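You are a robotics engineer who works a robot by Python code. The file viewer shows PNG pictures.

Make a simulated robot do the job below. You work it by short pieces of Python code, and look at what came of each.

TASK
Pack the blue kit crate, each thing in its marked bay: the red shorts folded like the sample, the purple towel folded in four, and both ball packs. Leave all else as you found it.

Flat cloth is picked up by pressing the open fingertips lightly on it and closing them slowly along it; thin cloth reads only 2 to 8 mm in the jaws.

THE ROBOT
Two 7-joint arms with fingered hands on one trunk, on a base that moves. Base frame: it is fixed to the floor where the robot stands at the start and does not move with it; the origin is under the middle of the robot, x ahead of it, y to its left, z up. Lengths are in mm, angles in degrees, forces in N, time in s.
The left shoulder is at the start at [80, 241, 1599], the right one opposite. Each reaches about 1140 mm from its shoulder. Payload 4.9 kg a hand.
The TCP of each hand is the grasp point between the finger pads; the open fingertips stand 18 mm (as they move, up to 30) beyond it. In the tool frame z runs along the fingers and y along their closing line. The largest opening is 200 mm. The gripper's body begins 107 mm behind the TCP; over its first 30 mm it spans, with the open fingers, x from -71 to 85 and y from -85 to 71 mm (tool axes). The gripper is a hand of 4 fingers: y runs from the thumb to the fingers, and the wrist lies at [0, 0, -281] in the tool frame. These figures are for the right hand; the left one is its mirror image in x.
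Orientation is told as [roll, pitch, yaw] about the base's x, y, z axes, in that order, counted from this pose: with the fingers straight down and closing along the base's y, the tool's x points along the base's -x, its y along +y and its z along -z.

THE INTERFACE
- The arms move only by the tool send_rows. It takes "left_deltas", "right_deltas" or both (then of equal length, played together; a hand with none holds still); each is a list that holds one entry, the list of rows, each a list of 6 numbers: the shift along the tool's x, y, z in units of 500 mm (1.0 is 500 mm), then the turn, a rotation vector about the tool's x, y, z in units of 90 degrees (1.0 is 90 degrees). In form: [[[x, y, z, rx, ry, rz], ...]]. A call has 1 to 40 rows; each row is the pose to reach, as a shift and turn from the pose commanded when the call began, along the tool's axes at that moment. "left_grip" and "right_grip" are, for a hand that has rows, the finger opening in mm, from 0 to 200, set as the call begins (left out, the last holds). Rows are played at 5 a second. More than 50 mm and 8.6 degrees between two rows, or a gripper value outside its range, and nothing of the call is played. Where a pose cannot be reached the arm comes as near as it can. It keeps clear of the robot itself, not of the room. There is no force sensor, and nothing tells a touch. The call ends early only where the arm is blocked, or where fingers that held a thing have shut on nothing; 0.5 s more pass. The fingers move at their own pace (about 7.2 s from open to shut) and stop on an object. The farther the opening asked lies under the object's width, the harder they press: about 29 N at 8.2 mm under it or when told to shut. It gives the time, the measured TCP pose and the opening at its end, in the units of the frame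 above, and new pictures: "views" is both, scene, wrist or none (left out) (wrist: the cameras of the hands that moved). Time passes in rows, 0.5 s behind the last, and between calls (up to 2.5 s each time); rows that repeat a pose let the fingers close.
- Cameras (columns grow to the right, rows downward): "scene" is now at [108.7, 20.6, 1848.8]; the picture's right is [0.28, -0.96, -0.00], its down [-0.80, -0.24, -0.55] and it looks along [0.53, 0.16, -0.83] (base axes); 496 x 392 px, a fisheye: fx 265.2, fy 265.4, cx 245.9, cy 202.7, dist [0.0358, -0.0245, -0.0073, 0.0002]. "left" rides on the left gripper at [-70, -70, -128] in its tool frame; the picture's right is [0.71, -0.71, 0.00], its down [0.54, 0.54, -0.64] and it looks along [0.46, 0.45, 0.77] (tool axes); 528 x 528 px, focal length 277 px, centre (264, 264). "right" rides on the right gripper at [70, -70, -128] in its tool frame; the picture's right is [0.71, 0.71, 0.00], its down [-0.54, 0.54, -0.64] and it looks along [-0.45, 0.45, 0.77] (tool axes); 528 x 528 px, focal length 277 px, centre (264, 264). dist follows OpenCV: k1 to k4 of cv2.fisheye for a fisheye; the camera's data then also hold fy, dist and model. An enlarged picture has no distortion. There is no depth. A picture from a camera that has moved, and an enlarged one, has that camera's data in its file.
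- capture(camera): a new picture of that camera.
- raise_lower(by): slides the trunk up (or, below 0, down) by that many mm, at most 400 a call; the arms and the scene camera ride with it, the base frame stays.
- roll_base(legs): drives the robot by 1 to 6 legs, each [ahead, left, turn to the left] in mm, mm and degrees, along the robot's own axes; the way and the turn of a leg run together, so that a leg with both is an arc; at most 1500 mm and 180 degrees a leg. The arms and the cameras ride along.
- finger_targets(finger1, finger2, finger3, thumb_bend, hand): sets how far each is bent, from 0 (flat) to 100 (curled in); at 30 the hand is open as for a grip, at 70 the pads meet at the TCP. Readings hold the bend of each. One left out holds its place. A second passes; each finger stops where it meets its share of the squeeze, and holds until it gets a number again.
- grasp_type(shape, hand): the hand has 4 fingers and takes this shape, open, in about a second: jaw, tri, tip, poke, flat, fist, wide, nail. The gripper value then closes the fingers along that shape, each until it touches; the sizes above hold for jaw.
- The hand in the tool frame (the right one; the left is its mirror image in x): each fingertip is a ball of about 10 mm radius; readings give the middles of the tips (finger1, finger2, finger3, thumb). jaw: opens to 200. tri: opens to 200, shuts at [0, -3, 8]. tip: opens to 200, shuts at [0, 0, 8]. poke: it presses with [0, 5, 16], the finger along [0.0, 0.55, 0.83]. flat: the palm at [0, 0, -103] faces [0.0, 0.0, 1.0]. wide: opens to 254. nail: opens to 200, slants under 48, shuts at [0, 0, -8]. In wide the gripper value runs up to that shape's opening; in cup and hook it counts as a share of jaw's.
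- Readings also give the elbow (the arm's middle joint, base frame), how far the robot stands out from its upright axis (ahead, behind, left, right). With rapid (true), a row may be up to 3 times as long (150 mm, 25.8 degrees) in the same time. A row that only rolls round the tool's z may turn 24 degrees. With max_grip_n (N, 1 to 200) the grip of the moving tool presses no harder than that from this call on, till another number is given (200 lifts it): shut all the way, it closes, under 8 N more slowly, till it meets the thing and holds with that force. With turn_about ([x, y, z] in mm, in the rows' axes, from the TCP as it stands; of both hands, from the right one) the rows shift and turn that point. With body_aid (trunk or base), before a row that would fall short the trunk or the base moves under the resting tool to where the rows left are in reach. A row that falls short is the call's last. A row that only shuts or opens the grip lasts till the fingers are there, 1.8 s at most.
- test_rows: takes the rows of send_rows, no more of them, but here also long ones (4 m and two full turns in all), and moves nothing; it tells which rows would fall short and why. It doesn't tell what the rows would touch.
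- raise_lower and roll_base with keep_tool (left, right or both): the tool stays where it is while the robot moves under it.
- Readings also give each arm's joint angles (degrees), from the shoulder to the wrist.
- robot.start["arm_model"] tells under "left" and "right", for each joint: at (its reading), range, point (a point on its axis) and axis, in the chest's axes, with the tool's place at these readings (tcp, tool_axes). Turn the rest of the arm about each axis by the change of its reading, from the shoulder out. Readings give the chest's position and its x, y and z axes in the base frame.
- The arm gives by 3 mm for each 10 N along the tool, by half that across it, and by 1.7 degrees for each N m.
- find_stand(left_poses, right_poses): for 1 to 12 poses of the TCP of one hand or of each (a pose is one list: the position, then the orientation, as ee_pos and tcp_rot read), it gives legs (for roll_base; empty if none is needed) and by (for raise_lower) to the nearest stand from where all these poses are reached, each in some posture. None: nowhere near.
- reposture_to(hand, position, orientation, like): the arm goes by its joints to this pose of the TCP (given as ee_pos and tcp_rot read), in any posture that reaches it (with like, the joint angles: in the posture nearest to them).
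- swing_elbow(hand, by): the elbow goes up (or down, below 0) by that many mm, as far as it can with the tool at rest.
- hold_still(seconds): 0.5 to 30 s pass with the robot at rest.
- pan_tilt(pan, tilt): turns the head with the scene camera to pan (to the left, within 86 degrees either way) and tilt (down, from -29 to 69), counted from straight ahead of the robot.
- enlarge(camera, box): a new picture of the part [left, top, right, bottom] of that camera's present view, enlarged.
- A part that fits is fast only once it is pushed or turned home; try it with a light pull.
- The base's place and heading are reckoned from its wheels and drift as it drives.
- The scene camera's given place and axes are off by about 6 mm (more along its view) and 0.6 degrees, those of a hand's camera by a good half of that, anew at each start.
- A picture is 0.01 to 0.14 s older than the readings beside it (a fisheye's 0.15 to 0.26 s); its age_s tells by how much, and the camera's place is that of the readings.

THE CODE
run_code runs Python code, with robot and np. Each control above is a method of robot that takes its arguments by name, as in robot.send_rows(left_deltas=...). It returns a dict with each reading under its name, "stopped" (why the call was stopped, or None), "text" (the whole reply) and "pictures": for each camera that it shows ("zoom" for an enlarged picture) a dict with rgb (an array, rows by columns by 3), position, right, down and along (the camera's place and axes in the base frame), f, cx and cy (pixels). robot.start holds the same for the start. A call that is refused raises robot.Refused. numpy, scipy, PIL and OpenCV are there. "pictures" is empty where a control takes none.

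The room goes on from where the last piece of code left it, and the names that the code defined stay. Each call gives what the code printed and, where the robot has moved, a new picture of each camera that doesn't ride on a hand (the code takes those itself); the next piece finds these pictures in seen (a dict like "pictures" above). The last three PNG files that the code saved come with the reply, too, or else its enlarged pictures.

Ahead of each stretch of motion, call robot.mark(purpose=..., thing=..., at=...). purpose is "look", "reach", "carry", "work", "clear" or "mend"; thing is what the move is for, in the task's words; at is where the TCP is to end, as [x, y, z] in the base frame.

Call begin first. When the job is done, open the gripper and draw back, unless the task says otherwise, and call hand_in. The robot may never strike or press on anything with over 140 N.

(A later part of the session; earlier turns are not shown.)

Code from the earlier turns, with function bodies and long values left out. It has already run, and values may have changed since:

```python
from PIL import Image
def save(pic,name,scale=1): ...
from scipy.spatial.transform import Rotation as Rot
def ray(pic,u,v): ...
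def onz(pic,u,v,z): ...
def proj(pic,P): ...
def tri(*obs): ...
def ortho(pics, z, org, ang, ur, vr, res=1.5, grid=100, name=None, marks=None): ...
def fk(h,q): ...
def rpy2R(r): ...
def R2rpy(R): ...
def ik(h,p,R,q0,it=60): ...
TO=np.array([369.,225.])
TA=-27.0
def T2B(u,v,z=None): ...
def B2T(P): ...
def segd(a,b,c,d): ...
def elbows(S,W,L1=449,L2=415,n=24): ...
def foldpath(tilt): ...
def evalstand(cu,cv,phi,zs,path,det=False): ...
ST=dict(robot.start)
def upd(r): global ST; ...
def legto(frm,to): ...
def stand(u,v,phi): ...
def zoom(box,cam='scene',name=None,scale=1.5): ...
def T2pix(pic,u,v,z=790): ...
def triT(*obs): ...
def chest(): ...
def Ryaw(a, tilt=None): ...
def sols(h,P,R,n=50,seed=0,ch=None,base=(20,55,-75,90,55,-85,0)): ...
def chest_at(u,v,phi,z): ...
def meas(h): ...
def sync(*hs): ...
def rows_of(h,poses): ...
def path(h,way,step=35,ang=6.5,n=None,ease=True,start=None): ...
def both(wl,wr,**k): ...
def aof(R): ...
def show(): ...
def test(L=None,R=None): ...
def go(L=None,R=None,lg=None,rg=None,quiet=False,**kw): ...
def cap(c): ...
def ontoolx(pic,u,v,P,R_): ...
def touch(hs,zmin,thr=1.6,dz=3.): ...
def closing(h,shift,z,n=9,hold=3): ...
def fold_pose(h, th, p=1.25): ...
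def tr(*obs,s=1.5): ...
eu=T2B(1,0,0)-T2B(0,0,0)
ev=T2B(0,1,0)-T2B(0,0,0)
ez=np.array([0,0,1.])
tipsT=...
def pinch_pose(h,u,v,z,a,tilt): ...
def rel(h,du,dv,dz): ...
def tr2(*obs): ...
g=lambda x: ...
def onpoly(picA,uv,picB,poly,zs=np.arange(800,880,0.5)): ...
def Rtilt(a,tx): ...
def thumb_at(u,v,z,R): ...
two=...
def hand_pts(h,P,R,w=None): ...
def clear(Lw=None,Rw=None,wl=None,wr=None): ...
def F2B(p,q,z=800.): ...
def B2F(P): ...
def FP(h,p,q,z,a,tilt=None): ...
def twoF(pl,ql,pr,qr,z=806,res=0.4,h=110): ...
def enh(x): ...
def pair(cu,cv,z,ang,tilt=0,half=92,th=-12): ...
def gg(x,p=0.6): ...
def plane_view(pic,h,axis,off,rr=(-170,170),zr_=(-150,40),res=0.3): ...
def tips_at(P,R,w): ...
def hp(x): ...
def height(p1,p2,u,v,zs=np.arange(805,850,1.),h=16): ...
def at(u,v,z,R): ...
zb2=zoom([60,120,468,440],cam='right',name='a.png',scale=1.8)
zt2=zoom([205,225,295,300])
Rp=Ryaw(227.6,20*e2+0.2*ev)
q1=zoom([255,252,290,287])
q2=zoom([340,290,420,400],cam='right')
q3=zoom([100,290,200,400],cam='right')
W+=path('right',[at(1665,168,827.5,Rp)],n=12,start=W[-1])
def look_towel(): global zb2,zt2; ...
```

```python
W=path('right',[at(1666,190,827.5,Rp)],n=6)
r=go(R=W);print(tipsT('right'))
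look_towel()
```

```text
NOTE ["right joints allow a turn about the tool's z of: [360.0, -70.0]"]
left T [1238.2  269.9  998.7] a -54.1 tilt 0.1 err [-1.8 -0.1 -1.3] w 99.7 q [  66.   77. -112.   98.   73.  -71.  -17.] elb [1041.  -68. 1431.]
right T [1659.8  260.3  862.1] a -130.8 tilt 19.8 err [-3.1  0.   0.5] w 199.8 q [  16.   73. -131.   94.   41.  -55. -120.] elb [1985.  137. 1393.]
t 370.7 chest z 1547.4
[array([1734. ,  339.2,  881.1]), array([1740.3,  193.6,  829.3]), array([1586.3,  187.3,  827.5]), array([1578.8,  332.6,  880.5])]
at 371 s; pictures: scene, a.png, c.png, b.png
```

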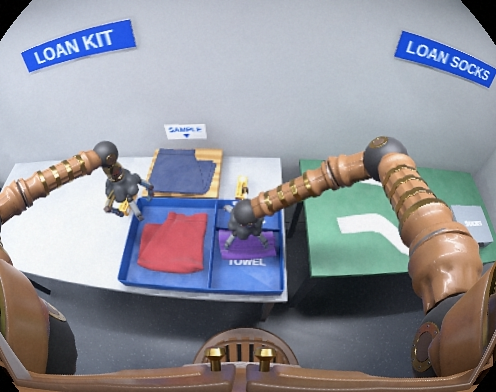

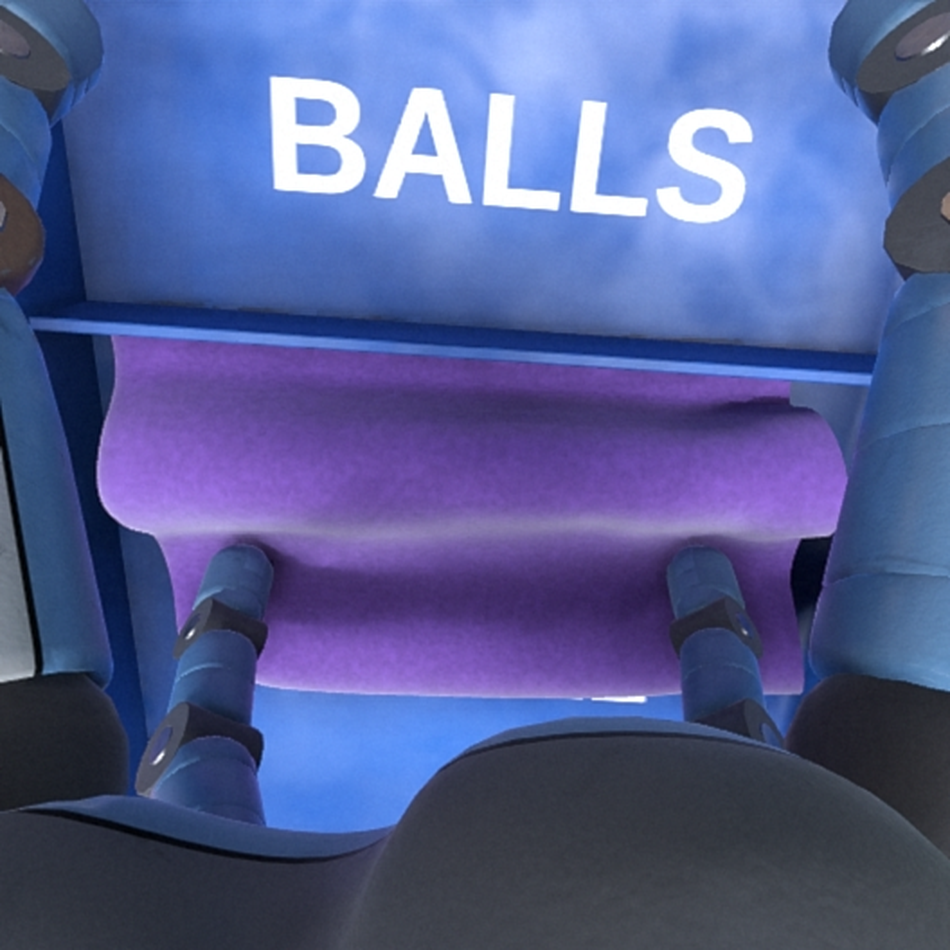

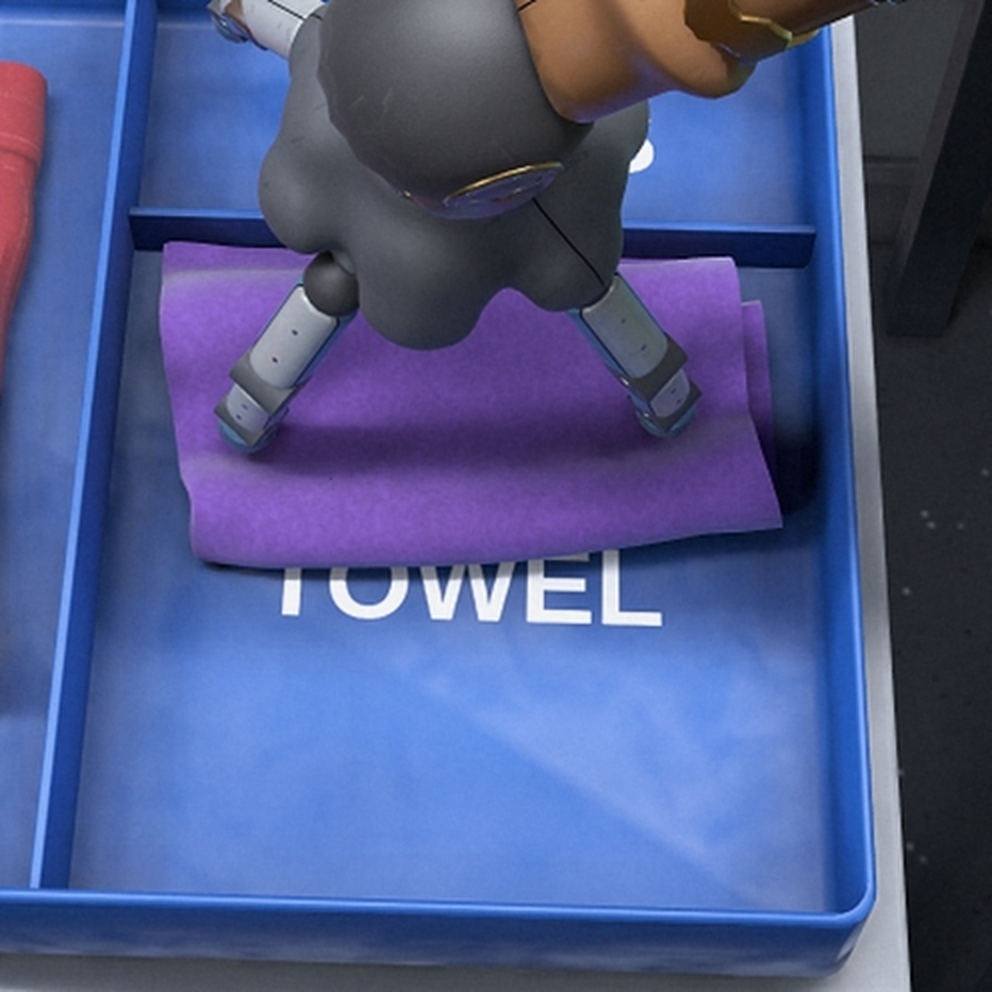

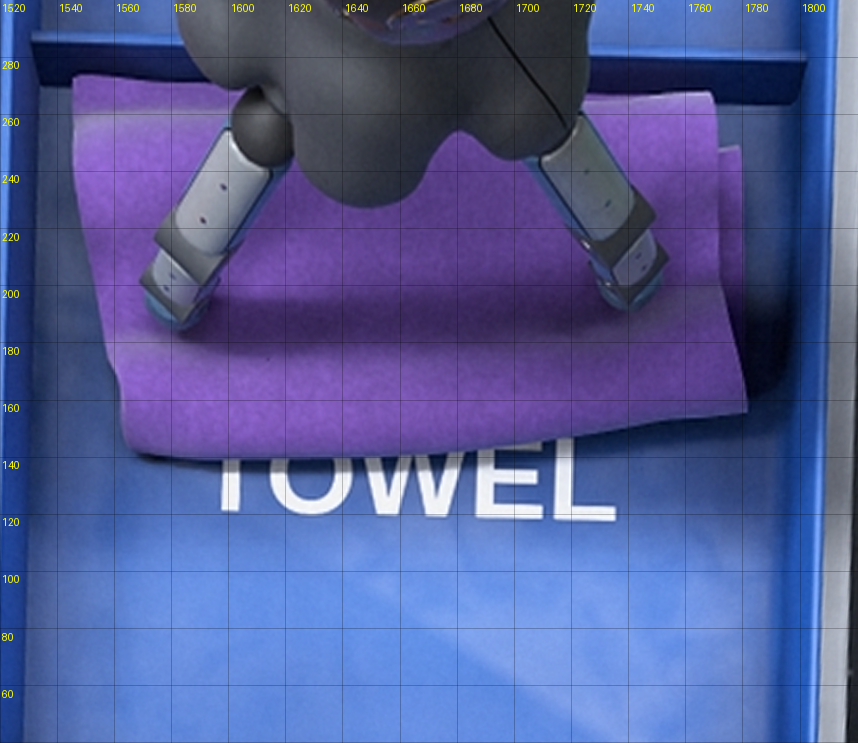

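```python
q1=zoom([258,232,288,262]);q2=zoom([375,230,455,330],cam='right');q3=zoom([85,210,185,330],cam='right')
Image.fromarray(gg(q1['rgb'],0.7)).resize((900,900),Image.LANCZOS).save('a.png')
Image.fromarray(np.hstack([gg(q3['rgb'],0.55),gg(q2['rgb'],0.55)])).resize((1600,800),Image.LANCZOS).save('b.png')
```

```text
at 371 s; pictures: a.png, b.png
```

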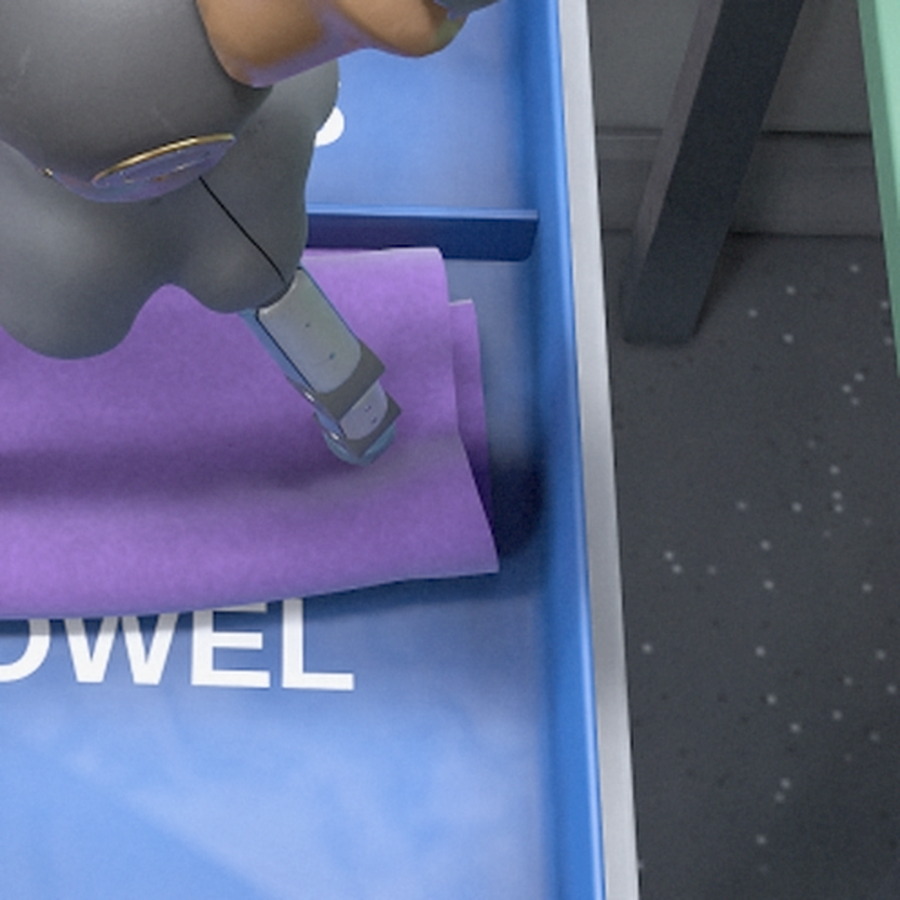

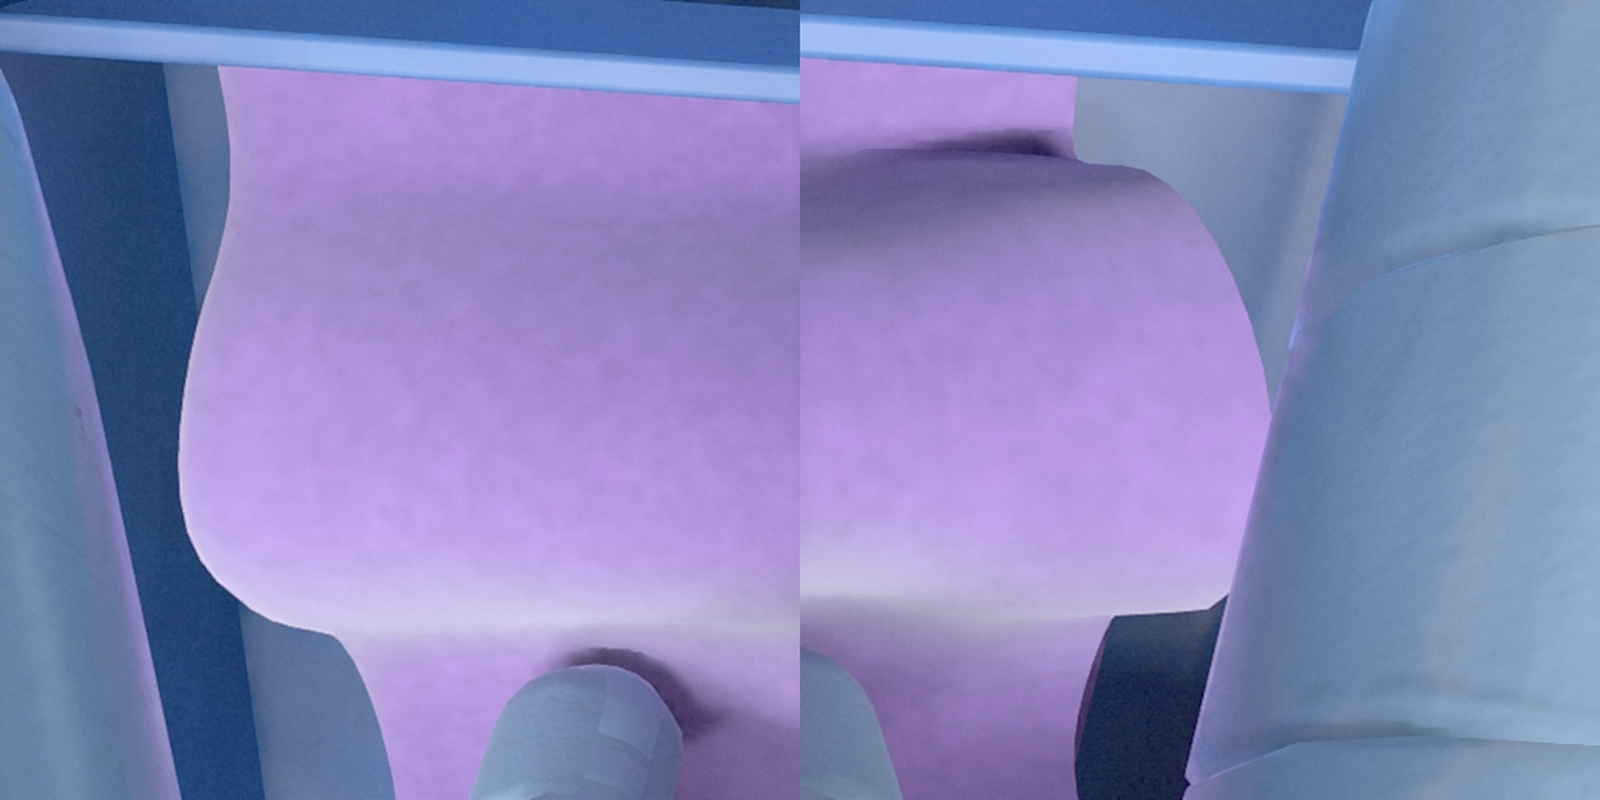

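```python
robot.mark(purpose='mend',thing='purple towel: slide it flat again',at=list(at(1668,114,850,Rp)[0]))
W=path('right',[at(1668,114,827.5,Rp)],n=11)
W+=path('right',[at(1668,114,850,Rp)],n=3,start=W[-1])
r=go(R=W);print(tipsT('right'))
look_towel()
def hand_pts2(h,P,R,w):
    pts=[];rad=[]
    def fing(d,pl):
        pl=np.array(pl,float)
        for a_,b_ in zip(pl[:-1],pl[1:]):
            for t in np.linspace(0,1,9):
                q=a_+(b_-a_)*t;pts.append([d[0]*q[0],d[1]*q[0],q[1]]);rad.append(12)
    r=10+w/2
    for s in (1,-1):
        fing((0,s),[(55,-110),(np.interp(r,[10,31.5,110],[57,68,98]),-48),(np.interp(r,[10,31.5,110],[29,46,105]),-16),(r,8)]);fing((s,0),[(55,-110),(146,-13)])
    pts+=[[0,0,-140],[0,0,-210],[0,0,-281],[70 if h=='right' else -70,-70,-135]];rad+=[80,50,65,24]
    return P+np.array(pts)@R.T,np.array(rad)
def clr2(l,r_,w):
    A,ra=hand_pts2('left',*l,w);B,rb=hand_pts2('right',*r_,w)
    D=np.linalg.norm(A[:,None]-B[None],axis=-1)-ra[:,None]-rb[None];return D.min(),D[:-4,:-4].min()
def Rpin(aa,back,out=0):
    b=aa if abs(aa)<90 else aa-180
    ax=np.cos(np.radians(b))*eu+np.sin(np.radians(b))*ev;ay=np.cross(ez,ax)
    return Rot.from_rotvec(np.radians(out)*ay).as_matrix()@Ryaw(aa,-back*ax)
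def pin(u,v,z,R):return (T2B(u,v,z)-8*R[:,2],R)
for th in (-25,-18,-12,12,18,25):
    print(th,[np.round(clr2(pin(1568,190,825,Rpin(th,10)),pin(1740,195,825,Rpin(180+th,10,o)),w)) for o in (0,6) for w in (40,8)])
```

```text
NOTE ["right joints allow a turn about the tool's z of: [360.0, -80.0]"]
left T [1238.2  269.9  998.8] a -54.1 tilt 0.1 err [-1.8 -0.1 -1.2] w 99.7 q [  66.   77. -112.   98.   73.  -71.  -17.] elb [1041.  -68. 1431.]
right T [1663.   184.7  884.2] a -130.8 tilt 20.1 err [-1.9  0.4  0.1] w 200.2 q [  18.   73. -132.  106.   35.  -64. -112.] elb [2003.  133. 1391.]
t 373.8 chest z 1547.4
[array([1737.2,  263.4,  903.6]), array([1742.1,  118.6,  848.9]), array([1589.3,  112. ,  849.3]), array([1582. ,  256.9,  903.1])]
-25 [array([-3., -3.]), array([3., 3.]), array([-10., -10.]), array([-5., -5.])]
-18 [array([-7., -7.]), array([-2., -2.]), array([-4., -4.]), array([-5., -5.])]
-12 [array([-3., -3.]), array([-2., -2.]), array([-1., -1.]), array([2., 2.])]
12 [array([1., 1.]), array([-1., -1.]), array([4., 4.]), array([1., 1.])]
18 [array([-6., -5.]), array([-6., -3.]), array([-3., -3.]), array([-0., -0.])]
25 [array([-16.,  -6.]), array([-16.,   0.]), array([-4., -4.]), array([-0.,  2.])]
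at 374 s; pictures: scene, a.png, c.png, b.png
```

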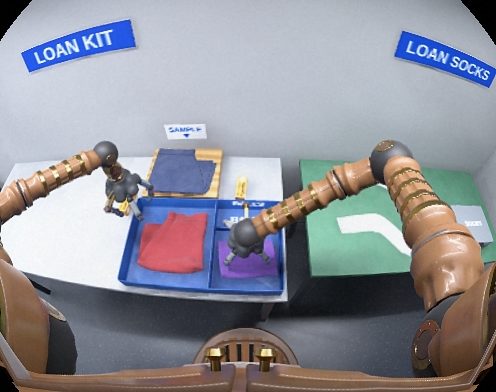

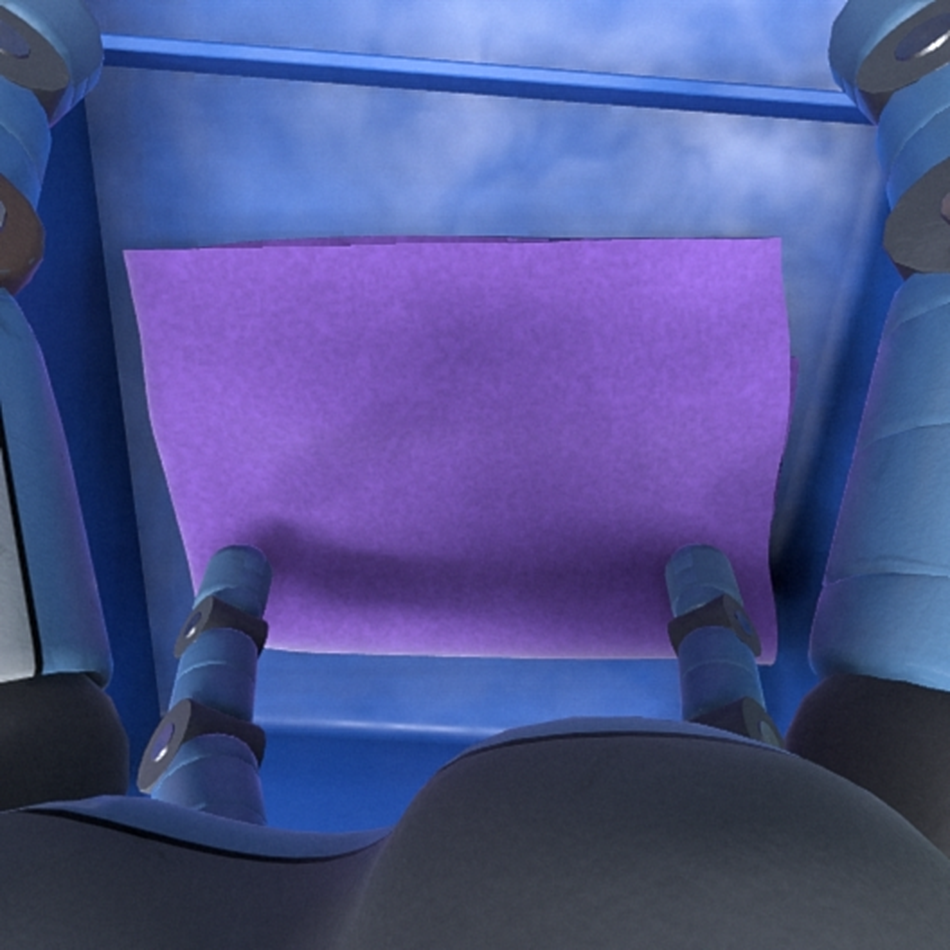

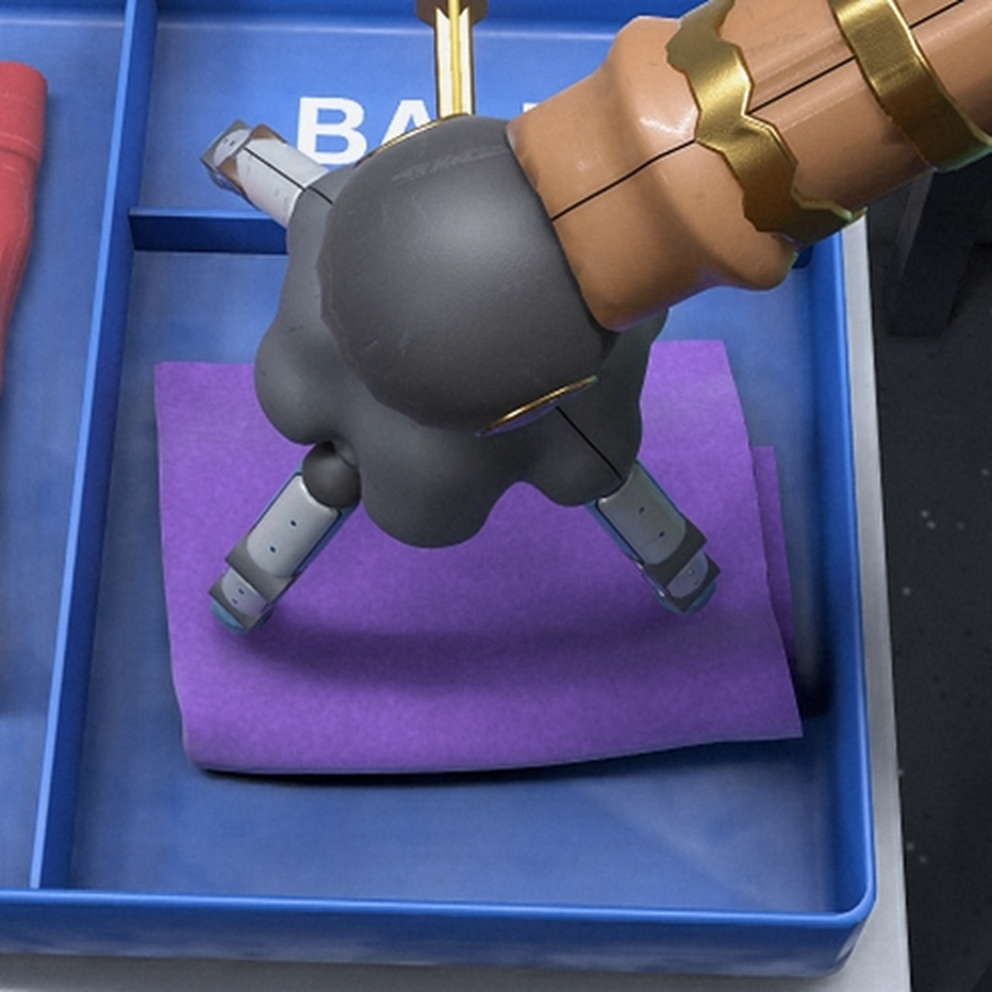

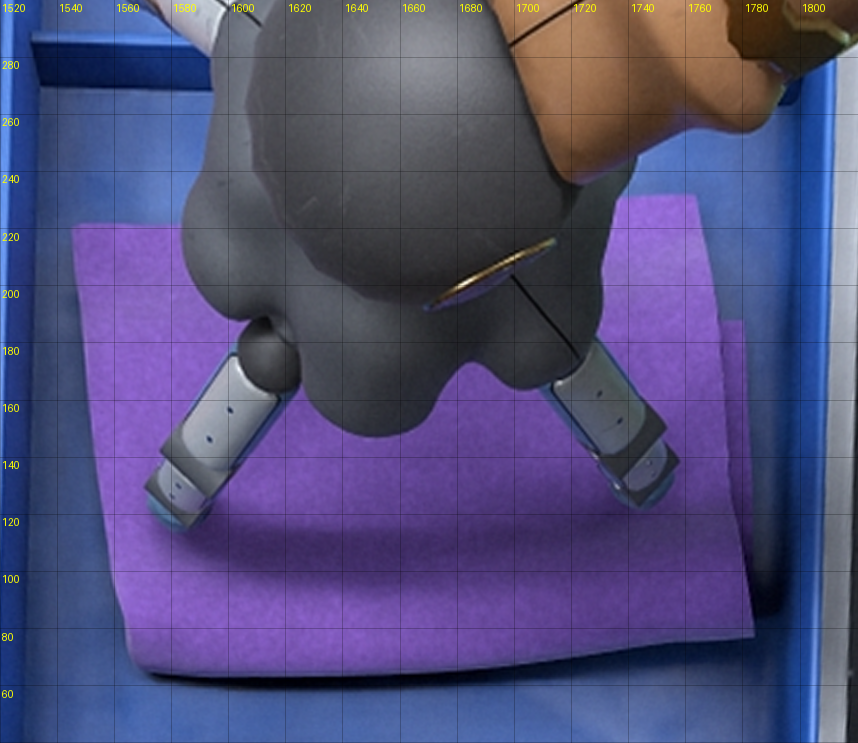

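```python
def toT(Q):
    Q=np.asarray(Q)-T2B(0,0,0);return np.stack([Q@eu,Q@ev,Q[...,2]],-1)
BOX=[((1530,0,800),(1538,390,875)),((1802,0,800),(1810,390,875)),((1538,263,800),(1802,272,839)),((1230,70,800),(1505,370,833)),((1000,-100,700),(2200,700,804))]
def boxd(Q,rad,boxes):
    out=[]
    for lo,hi in boxes:
        d=np.linalg.norm(np.maximum(np.maximum(np.array(lo)-Q,Q-np.array(hi)),0),axis=-1)-rad;out.append(d.min())
    return np.array(out)
def env(h,pose,w):
    A,ra=hand_pts2(h,*pose,w);Q=toT(A);e=boxd(Q,ra-1,BOX[:4])
    side=np.r_[18:27,45:54];e2_=boxd(Q[side],ra[side]-2,[((1545,60,800),(1780,190,822)),((1545,60,800),(1780,235,815)),BOX[4]])
    return np.r_[e,e2_]
print('corners',B2T(onz(zb2,124/1.8,250/1.8,817)),B2T(onz(zb2,780/1.8,238/1.8,816)),B2T(onz(zb2,797/1.8,356/1.8,810)))
res=[]
import itertools
for tl,tr_,ol,orr,ul in itertools.product(range(-24,25,6),range(-24,25,6),(0,3,6),(0,4,8),(1560,1565)):
    l=pin(ul,184,826,Rpin(tl,9,ol));r_=pin(1745,193,826,Rpin(180+tr_,9,orr))
    c=min(clr2(l,r_,40)[0],clr2(l,r_,8)[0])
    if c<4:continue
    e=min(env('left',l,40).min(),env('right',r_,40).min())
    res.append((min(c,e*1.5),round(c,1),round(e,1),tl,tr_,ol,orr,ul))
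res.sort(reverse=True)
for x in res[:14]:print(np.round(x,1))
```

```text
corners [1545.4  214.7  817. ] [1761.8  227.8  816. ] [1778.9  187.6  810. ]
[  -5.5   13.1   -3.7    6.   -24.     6.     0.  1560. ]
[  -5.5   12.2   -3.7    6.   -24.     6.     8.  1560. ]
[  -5.5   12.1   -3.7    6.   -24.     6.     0.  1565. ]
[  -5.5   11.9   -3.7    6.   -24.     6.     4.  1560. ]
[  -5.5   11.3   -3.7    6.   -24.     6.     4.  1565. ]
[  -5.5   11.2   -3.7    6.   -24.     6.     8.  1565. ]
[  -5.5   10.6   -3.7    0.   -18.     6.     8.  1560. ]
[  -5.5   10.4   -3.7    0.   -18.     6.     4.  1560. ]
[  -5.5   10.1   -3.7    0.   -18.     6.     0.  1560. ]
[  -5.5    9.7   -3.7   12.    12.     6.     8.  1560. ]
[  -5.5    9.6   -3.7  -18.   -24.     6.     0.  1560. ]
[  -5.5    9.5   -3.7   -6.   -12.     6.     8.  1560. ]
[  -5.5    9.3   -3.7   12.    12.     6.     4.  1560. ]
[  -5.5    9.2   -3.7    6.    18.     6.     8.  1560. ]
at 374 s; pictures: none, as the robot has not moved
```

```python
np.set_printoptions(suppress=True,linewidth=160)
for tl,tr_,ol,orr,ul in [(6,-24,6,0,1565),(0,-18,6,4,1560),(12,12,6,8,1560),(6,18,6,8,1560),(6,18,3,8,1562),(0,-18,3,4,1562),(-12,-12,0,6,1562)]:
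    l=pin(ul,184,826,Rpin(tl,9,ol));r_=pin(1745,193,826,Rpin(180+tr_,9,orr))
    print((tl,tr_,ol,orr,ul),np.round(clr2(l,r_,40)),np.round(clr2(l,r_,8)),'L',env('left',l,40).round(),'R',env('right',r_,40).round())
zs_=zoom([165,205,225,275],name='a.png',scale=2)
```

```text
(6, -24, 6, 0, 1565) [12. 12.] [12. 12.] L [12. 80. 14. 18. 13. -4.  7.] R [64. 15. -0. 98. -1.  6. 17.]
(0, -18, 6, 4, 1560) [12. 12.] [10. 10.] L [11. 84. 14. 18. 14. -4.  7.] R [60. 20. 10. 96. -1.  6. 17.]
(12, 12, 6, 8, 1560) [10. 10.] [10. 10.] L [-0. 88. 14. 18. 13. -4.  7.] R [57. 24.  8. 95. -1.  6. 17.]
(6, 18, 6, 8, 1560) [9. 9.] [9. 9.] L [ 7. 85. 14. 18. 13. -4.  7.] R [60. 21.  8. 99. -1.  6. 17.]
(6, 18, 3, 8, 1562) [8. 8.] [8. 8.] L [ 7. 83. 14. 10. 13. -4.  7.] R [60. 21.  8. 99. -1.  6. 17.]
(0, -18, 3, 4, 1562) [12. 12.] [9. 9.] L [13. 82. 14. 10. 14. -4.  7.] R [60. 20. 10. 96. -1.  6. 17.]
(-12, -12, 0, 6, 1562) [10. 10.] [10. 10.] L [ 3. 86. 15.  3. 13. -4.  7.] R [57. 24.  9. 94. -1.  6. 17.]
at 374 s; pictures: a.png
```

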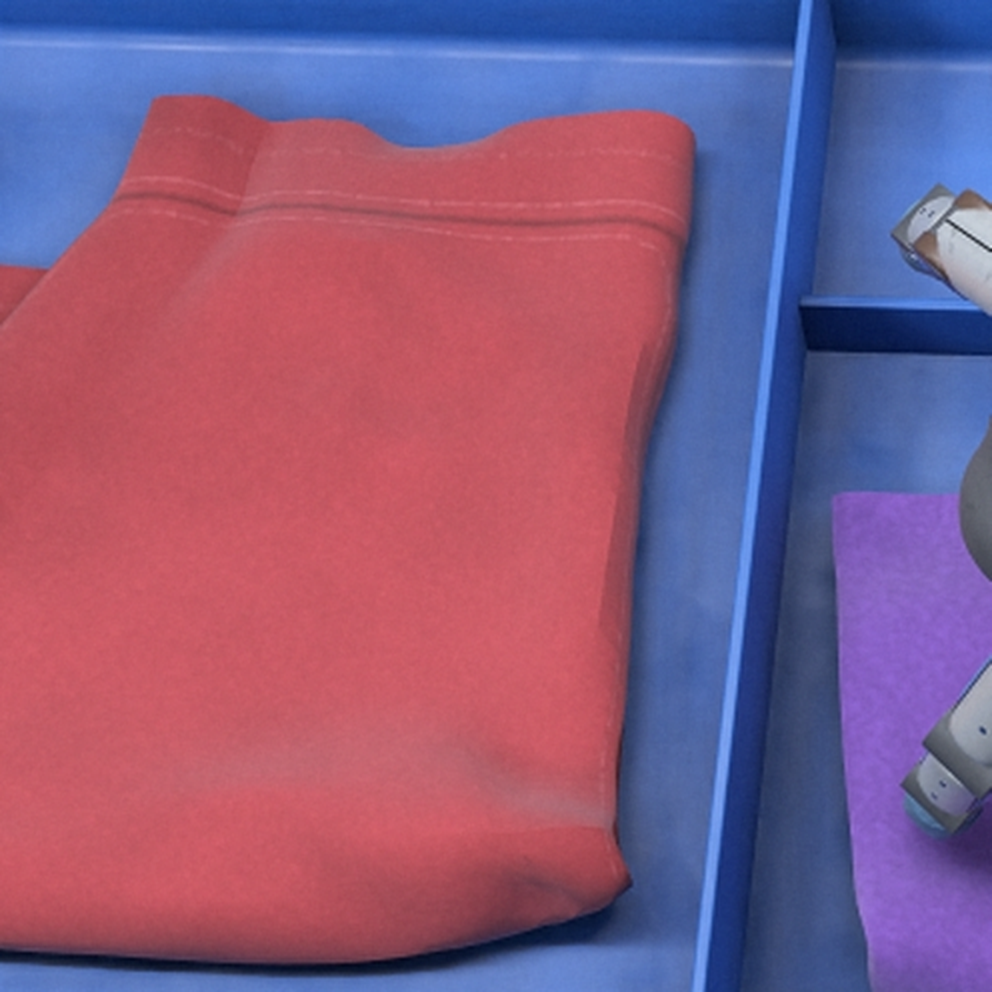

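```python
def env(h,pose,w):
    A,ra=hand_pts2(h,*pose,w);Q=toT(A);e=boxd(Q,ra-1,BOX[:4])
    side=np.r_[27:36,63:72];e2_=boxd(Q[side],ra[side]-2,[((1545,60,800),(1780,190,822)),((1545,60,800),(1780,235,815)),BOX[4]])
    return np.r_[e,e2_]
RL=Rpin(-2,9,2.5);RR=Rpin(165,9,7)
l=pin(1561,181.5,823,RL);r_=pin(1741,194,823,RR)
print(np.round(clr2(l,r_,42)),np.round(clr2(l,r_,8)),env('left',l,42).round(),env('right',r_,42).round())
Lw=path('left',[pin(1330,230,975,Ryaw(-30)),pin(1480,178,930,Rpin(-4,6,1)),pin(1552,178,900,RL),pin(1561,181.5,880,RL),pin(1561,181.5,850,RL)],n=28)
Rw=path('right',[pin(1690,185,925,Ryaw(215,8*eu)),pin(1738,194,925,Rpin(175,6,5)),pin(1743,194,895,RR),pin(1741,194,850,RR)],n=28)
ws=np.maximum(42,200-27.8*0.2*np.arange(0,28))
print([int(clr2(l_,q_,w)[0]) for l_,q_,w in zip(Lw,Rw,ws)])
print([int(env('left',l_,w).min()) for l_,w in zip(Lw,ws)]);print([int(env('right',l_,w).min()) for l_,w in zip(Rw,ws)])
t_=test(Lw,Rw)
```

```text
[7. 7.] [6. 6.] [11. 83. 13.  6.  5. 12. 23.] [55. 21.  6. 92. 49. 36. 12.]
[241, 233, 222, 205, 188, 171, 154, 137, 119, 100, 81, 60, 39, 19, 1, -8, -5, -2, 3, 7, 10, 13, 15, 16, 13, 11, 10, 8]
[147, 146, 144, 143, 141, 139, 137, 135, 132, 124, 113, 103, 95, 90, 87, 88, 75, 61, 47, 34, 24, 17, 13, 11, 12, 11, 10, 11]
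[17, 19, 24, 32, 41, 49, 55, 57, 60, 62, 65, 67, 69, 70, 71, 72, 72, 71, 68, 64, 59, 51, 44, 39, 37, 31, 26, 20]
TEST: every row is in reach
left fingertips at the last pose, as now bent (base frame): [[1892.0, -350.0, 847.0], [1869.0, -269.0, 840.0], [1788.0, -292.0, 852.0], [1812.0, -373.0, 859.0]]
right fingertips at the last pose, as now bent (base frame): [[2088.0, -464.0, 837.0], [1936.0, -473.0, 866.0], [1926.0, -319.0, 863.0], [2078.0, -309.0, 833.0]]
at 374 s; pictures: scene
```

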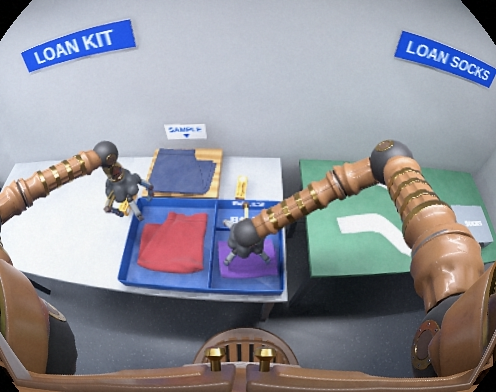

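```python
RL=Rpin(-2,9,2.5);RR=Rpin(164,9,9)
l=pin(1560,181.5,823,RL);r_=pin(1741,194,823,RR)
print(np.round(clr2(l,r_,42)),np.round(clr2(l,r_,8)),env('left',l,42).round(),env('right',r_,42).round())
Lw=path('left',[pin(1330,230,975,Ryaw(-30)),pin(1480,178,930,Rpin(-4,6,1)),pin(1550,178,900,RL),pin(1560,181.5,880,RL),pin(1560,181.5,850,RL)],n=29)
Rw=path('right',[pin(1690,185,925,Ryaw(215,8*eu)),pin(1742,194,925,Rpin(172,6,7))],n=14)
Rw+=path('right',[pin(1746,194,900,RR),pin(1741,194,850,RR)],n=15,start=Rw[-1])
ws=np.maximum(42,200-27.8*0.2*np.arange(0,29))
cl=[int(clr2(l_,q_,w)[0]) for l_,q_,w in zip(Lw,Rw,ws)];print(cl)
el=[int(env('left',l_,w).min()) for l_,w in zip(Lw,ws)];er=[int(env('right',l_,w).min()) for l_,w in zip(Rw,ws)];print(el);print(er)
t_=test(Lw,Rw)
if 'every row is in reach' in t_['text'] and min(cl)>=6 and min(el+er)>5:
    robot.mark(purpose='mend',thing='purple towel: pinch the overhanging edge to lay it again',at=list(r_[0]))
    upd(robot.grasp_type(shape='tip',hand='right'));upd(robot.grasp_type(shape='tip',hand='left'))
    r=go(Lw,Rw,lg=42,rg=42,views='wrist');a=r['pictures']
    print(tipsT('left'),tipsT('right'),ST['left_bend'],ST['right_bend'])
    Image.fromarray(np.hstack([a['left']['rgb'],a['right']['rgb']])).resize((1584,792),Image.LANCZOS).save('w.png')
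    two(1575,190,1740,200,z=816)
```

```text
[8. 8.] [7. 7.] [10. 84. 13.  6.  5. 12. 23.] [57. 19.  6. 96. 54. 41.  7.]
[243, 232, 213, 196, 180, 164, 148, 133, 119, 106, 95, 84, 74, 67, 54, 45, 39, 36, 32, 33, 33, 30, 27, 22, 18, 15, 14, 11, 8]
[147, 146, 145, 143, 142, 140, 138, 135, 133, 128, 117, 107, 99, 92, 88, 87, 84, 71, 58, 44, 32, 22, 16, 12, 10, 11, 10, 10, 10]
[18, 26, 40, 53, 57, 60, 63, 66, 69, 72, 71, 68, 61, 55, 52, 50, 47, 44, 41, 38, 35, 33, 32, 31, 29, 26, 25, 24, 23]
TEST: every row is in reach
left fingertips at the last pose, as now bent (base frame): [[1891.0, -350.0, 847.0], [1868.0, -269.0, 840.0], [1787.0, -292.0, 852.0], [1811.0, -373.0, 859.0]]
right fingertips at the last pose, as now bent (base frame): [[2086.0, -465.0, 833.0], [1935.0, -472.0, 866.0], [1928.0, -318.0, 867.0], [2079.0, -310.0, 833.0]]
NOTE ["left joints allow a turn about the tool's z of: [240.0, -140.0]", "right joints allow a turn about the tool's z of: [310.0, -70.0]"]
left T [1558.7  182.4  857.5] a -1.6 tilt 9.4 err [-1.7 -0.3 -0.4] w 42.1 q [  39.   52. -108.   91.   57.  -82.   60.] elb [1235.   15. 1263.]
right T [1741.2  195.6  857.5] a 165.5 tilt 12.5 err [-1.4  0.7 -0.3] w 41.8 q [  38.   65. -121.   92.   71.  -56. -102.] elb [2117.   57. 1337.]
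t 382.7 chest z 1548.0
[array([1704. ,  178.3,  862. ]), array([1559.2,  210.5,  844.8]), array([1413.5,  189.7,  876.8]), array([1558.1,  151.9,  853.9])] [array([1882.4,  157.4,  848. ]), array([1731.6,  165.7,  854.2]), array([1605.5,  236.6,  891.3]), array([1747.6,  224.6,  844.8])] [0.0, 62.0, 0.0, 61.0] [0.0, 62.0, 0.0, 62.0]
at 383 s; pictures: scene, w.png, o.png
```

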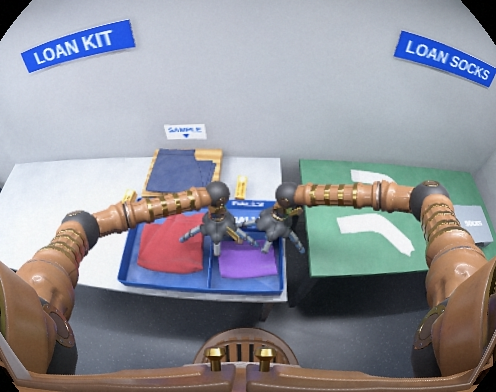

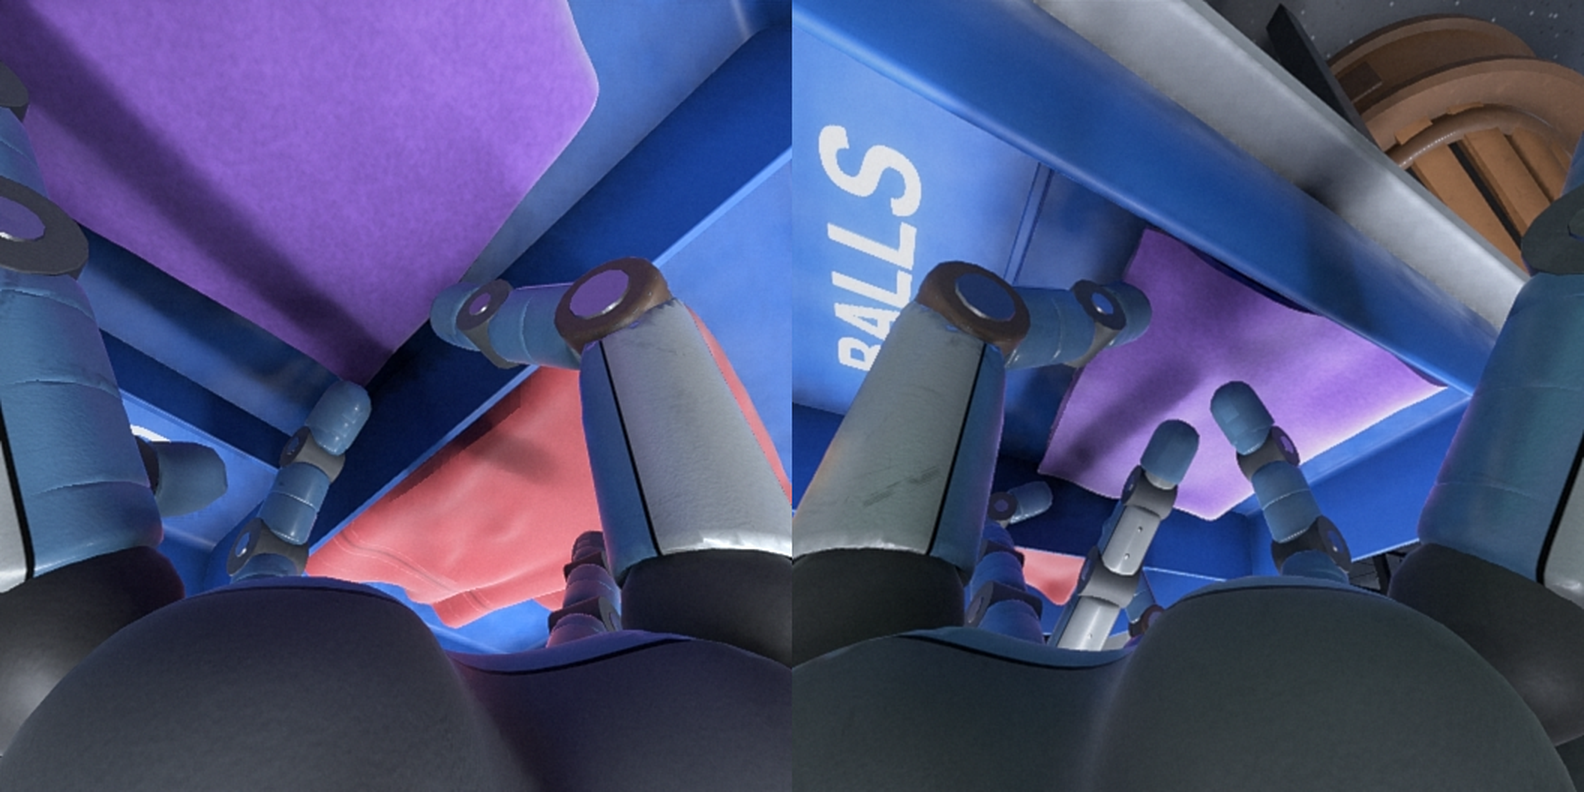

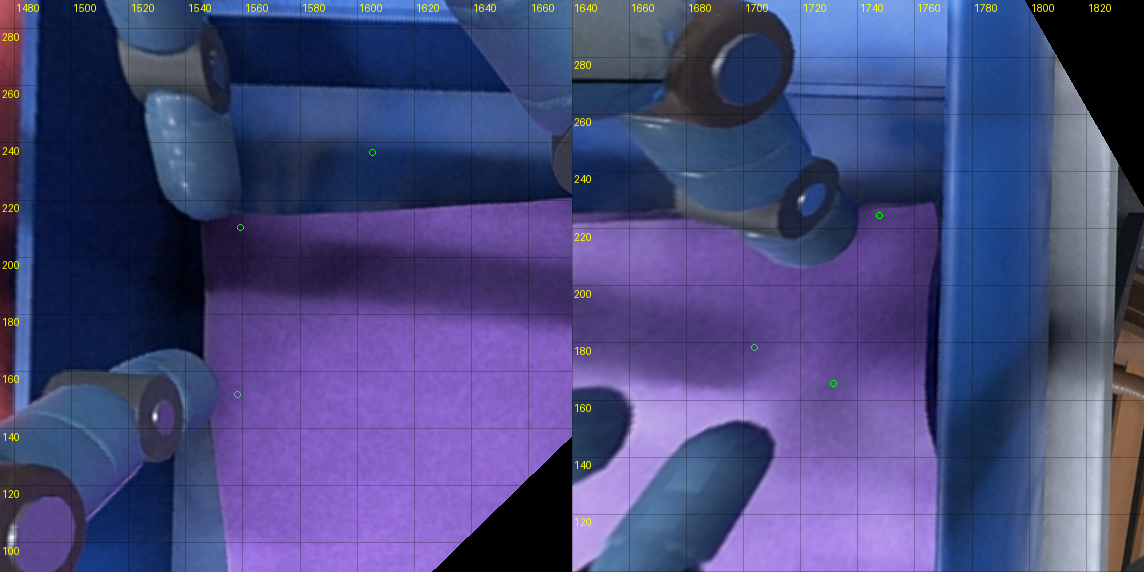

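```python
Lw,Rw=both([pin(1562,181.5,838,RL),pin(1562,181.5,822,RL)],[pin(1743,192.5,838,RR),pin(1743,192.5,822,RR)],n=6)
r=go(Lw,Rw);print(tipsT('left'),tipsT('right'))
for h in ('right','left'):
    r=upd(robot.finger_targets(finger2=76,thumb_bend=76,hand=h));print(h,ST[h+'_bend'],ST[h+'_grip_width'],tipsT(h),r.get('stopped'))
show()
a={'left':cap('left'),'right':cap('right')}
def wz():
    global zwl,zwr
    zwl=zoom([150,130,380,360],cam='left');zwr=zoom([150,130,380,360],cam='right')
    Image.fromarray(np.hstack([gg(zwl['rgb'],0.7),gg(zwr['rgb'],0.7)])).resize((1600,800),Image.LANCZOS).save('w.png')
wz();zt2=zoom([205,215,295,290],name='c.png',scale=2)
```

```text
NOTE ["left joints allow a turn about the tool's z of: [240.0, -140.0]", "right joints allow a turn about the tool's z of: [310.0, -70.0]"]
left T [1560.6  183.3  831.2] a -1.6 tilt 9.2 err [-1.8  0.5  1.3] w 42.8 q [  37.   51. -109.   87.   56.  -80.   59.] elb [1245.   15. 1256.]
right T [1743.5  194.2  831.7] a 165.6 tilt 12.4 err [-1.1  0.8  1.9] w 42.1 q [  38.   62. -122.   89.   70.  -54. -103.] elb [2111.   52. 1322.]
t 384.3 chest z 1547.8
[array([1705.9,  179.1,  835.7]), array([1560.6,  211.3,  819.4]), array([1415.5,  190.6,  850.5]), array([1560. ,  152.7,  827.5])] [array([1884.7,  156.2,  821.9]), array([1733.9,  164.3,  828.3]), array([1607.8,  234.9,  865.7]), array([1748.7,  221.4,  819.6])]
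right [0.0, 64.0, 0.0, 72.0] 132.1 [array([1883.8,  154.7,  821.8]), array([1735.4,  170.9,  825.9]), array([1607.1,  234.4,  865.6]), array([1742.9,  196.5,  827. ])] None
left [0.0, 68.0, 0.0, 69.0] 129.6 [array([1706. ,  178.6,  835. ]), array([1560.9,  196.6,  821.1]), array([1415.6,  190.1,  849.8]), array([1560.8,  174.9,  826.4])] None
left T [1560.7  182.8  830.5] a -1.6 tilt 9.3 err [-1.7  0.   0.6] w 129.6 q [  37.   51. -109.   87.   56.  -80.   59.] elb [1245.   14. 1255.]
right T [1742.7  193.2  831.6] a 165.4 tilt 12.8 err [-1.8 -0.1  1.8] w 132.1 q [  38.   62. -122.   89.   71.  -55. -104.] elb [2109.   52. 1322.]
t 386.9 chest z 1547.6
at 387 s; pictures: scene, w.png, c.png
```

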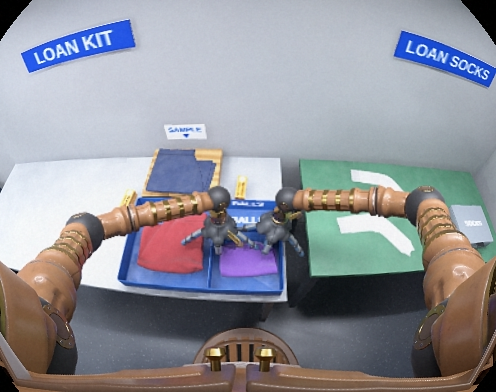

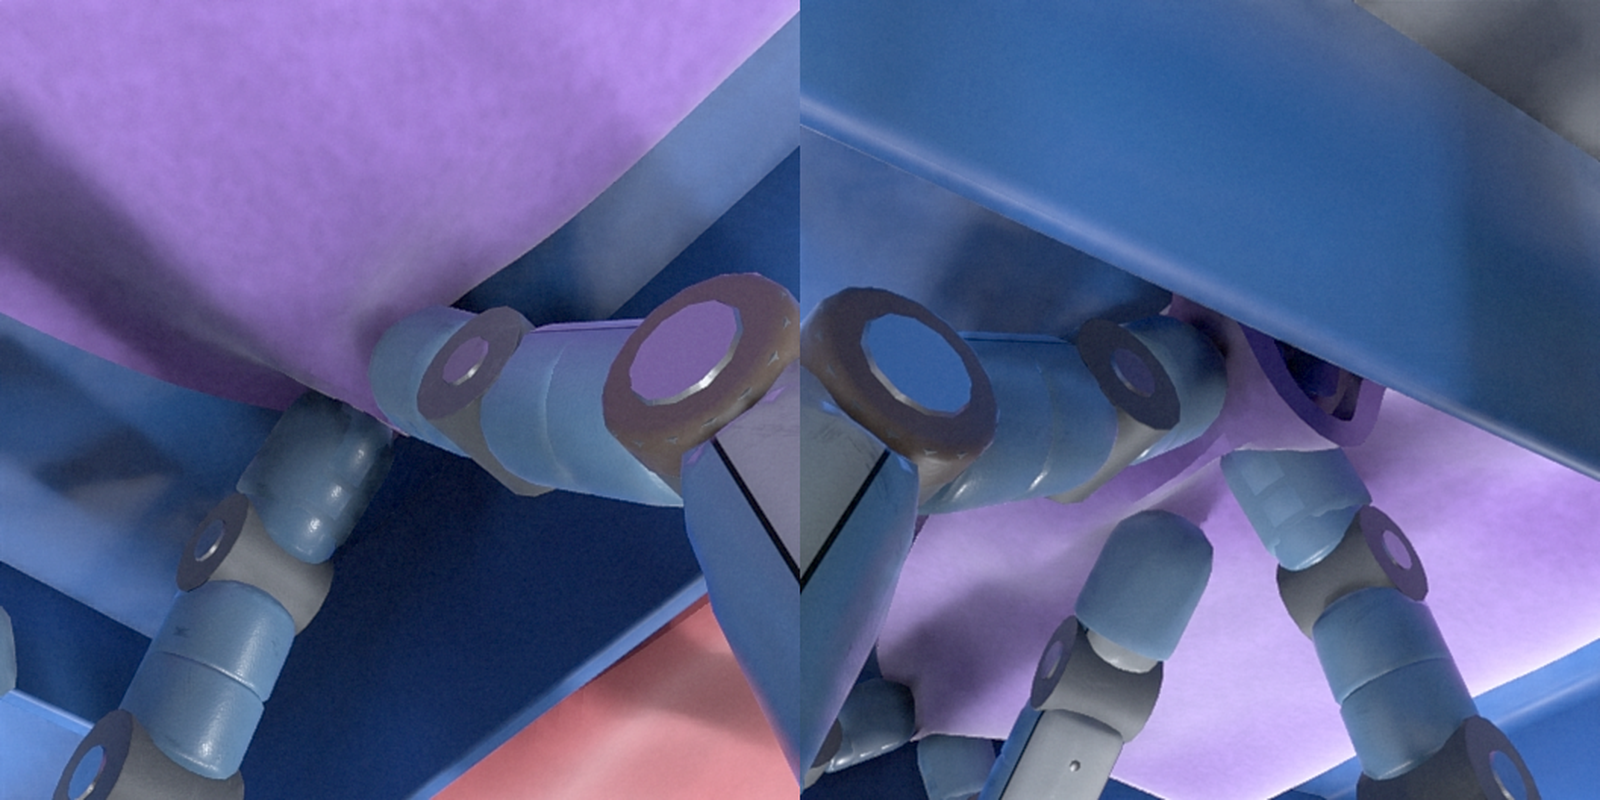

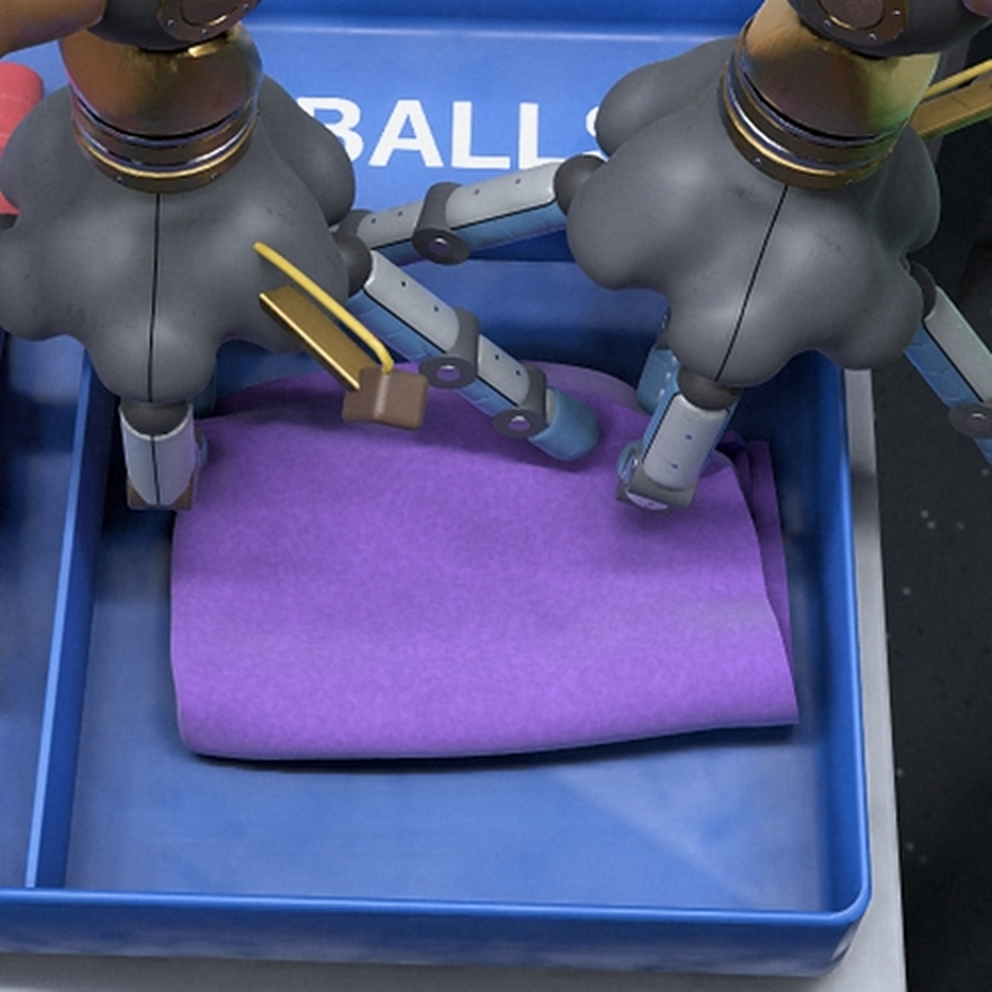

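```python
q1=zoom([215,200,305,290],cam='left');q2=zoom([150,285,230,345],cam='right');q3=zoom([212,238,237,268])
Image.fromarray(np.hstack([gg(q1['rgb'],0.5),gg(q2['rgb'],0.5)])).resize((1600,800),Image.LANCZOS).save('w.png')
Image.fromarray(gg(q3['rgb'],0.6)).resize((800,800),Image.LANCZOS).save('c.png')
print(ST['left_fingertips'],ST['right_fingertips'])
```

```text
[[-145.0, -0.8, -10.8], [-0.1, 15.1, 7.1], [146.0, 0.2, -13.1], [-0.5, -7.1, 5.3]] [[146.0, 0.1, -13.1], [0.0, 22.1, 9.4], [-145.2, -0.4, -11.9], [0.0, -4.0, 4.1]]
at 387 s; pictures: w.png, c.png
```

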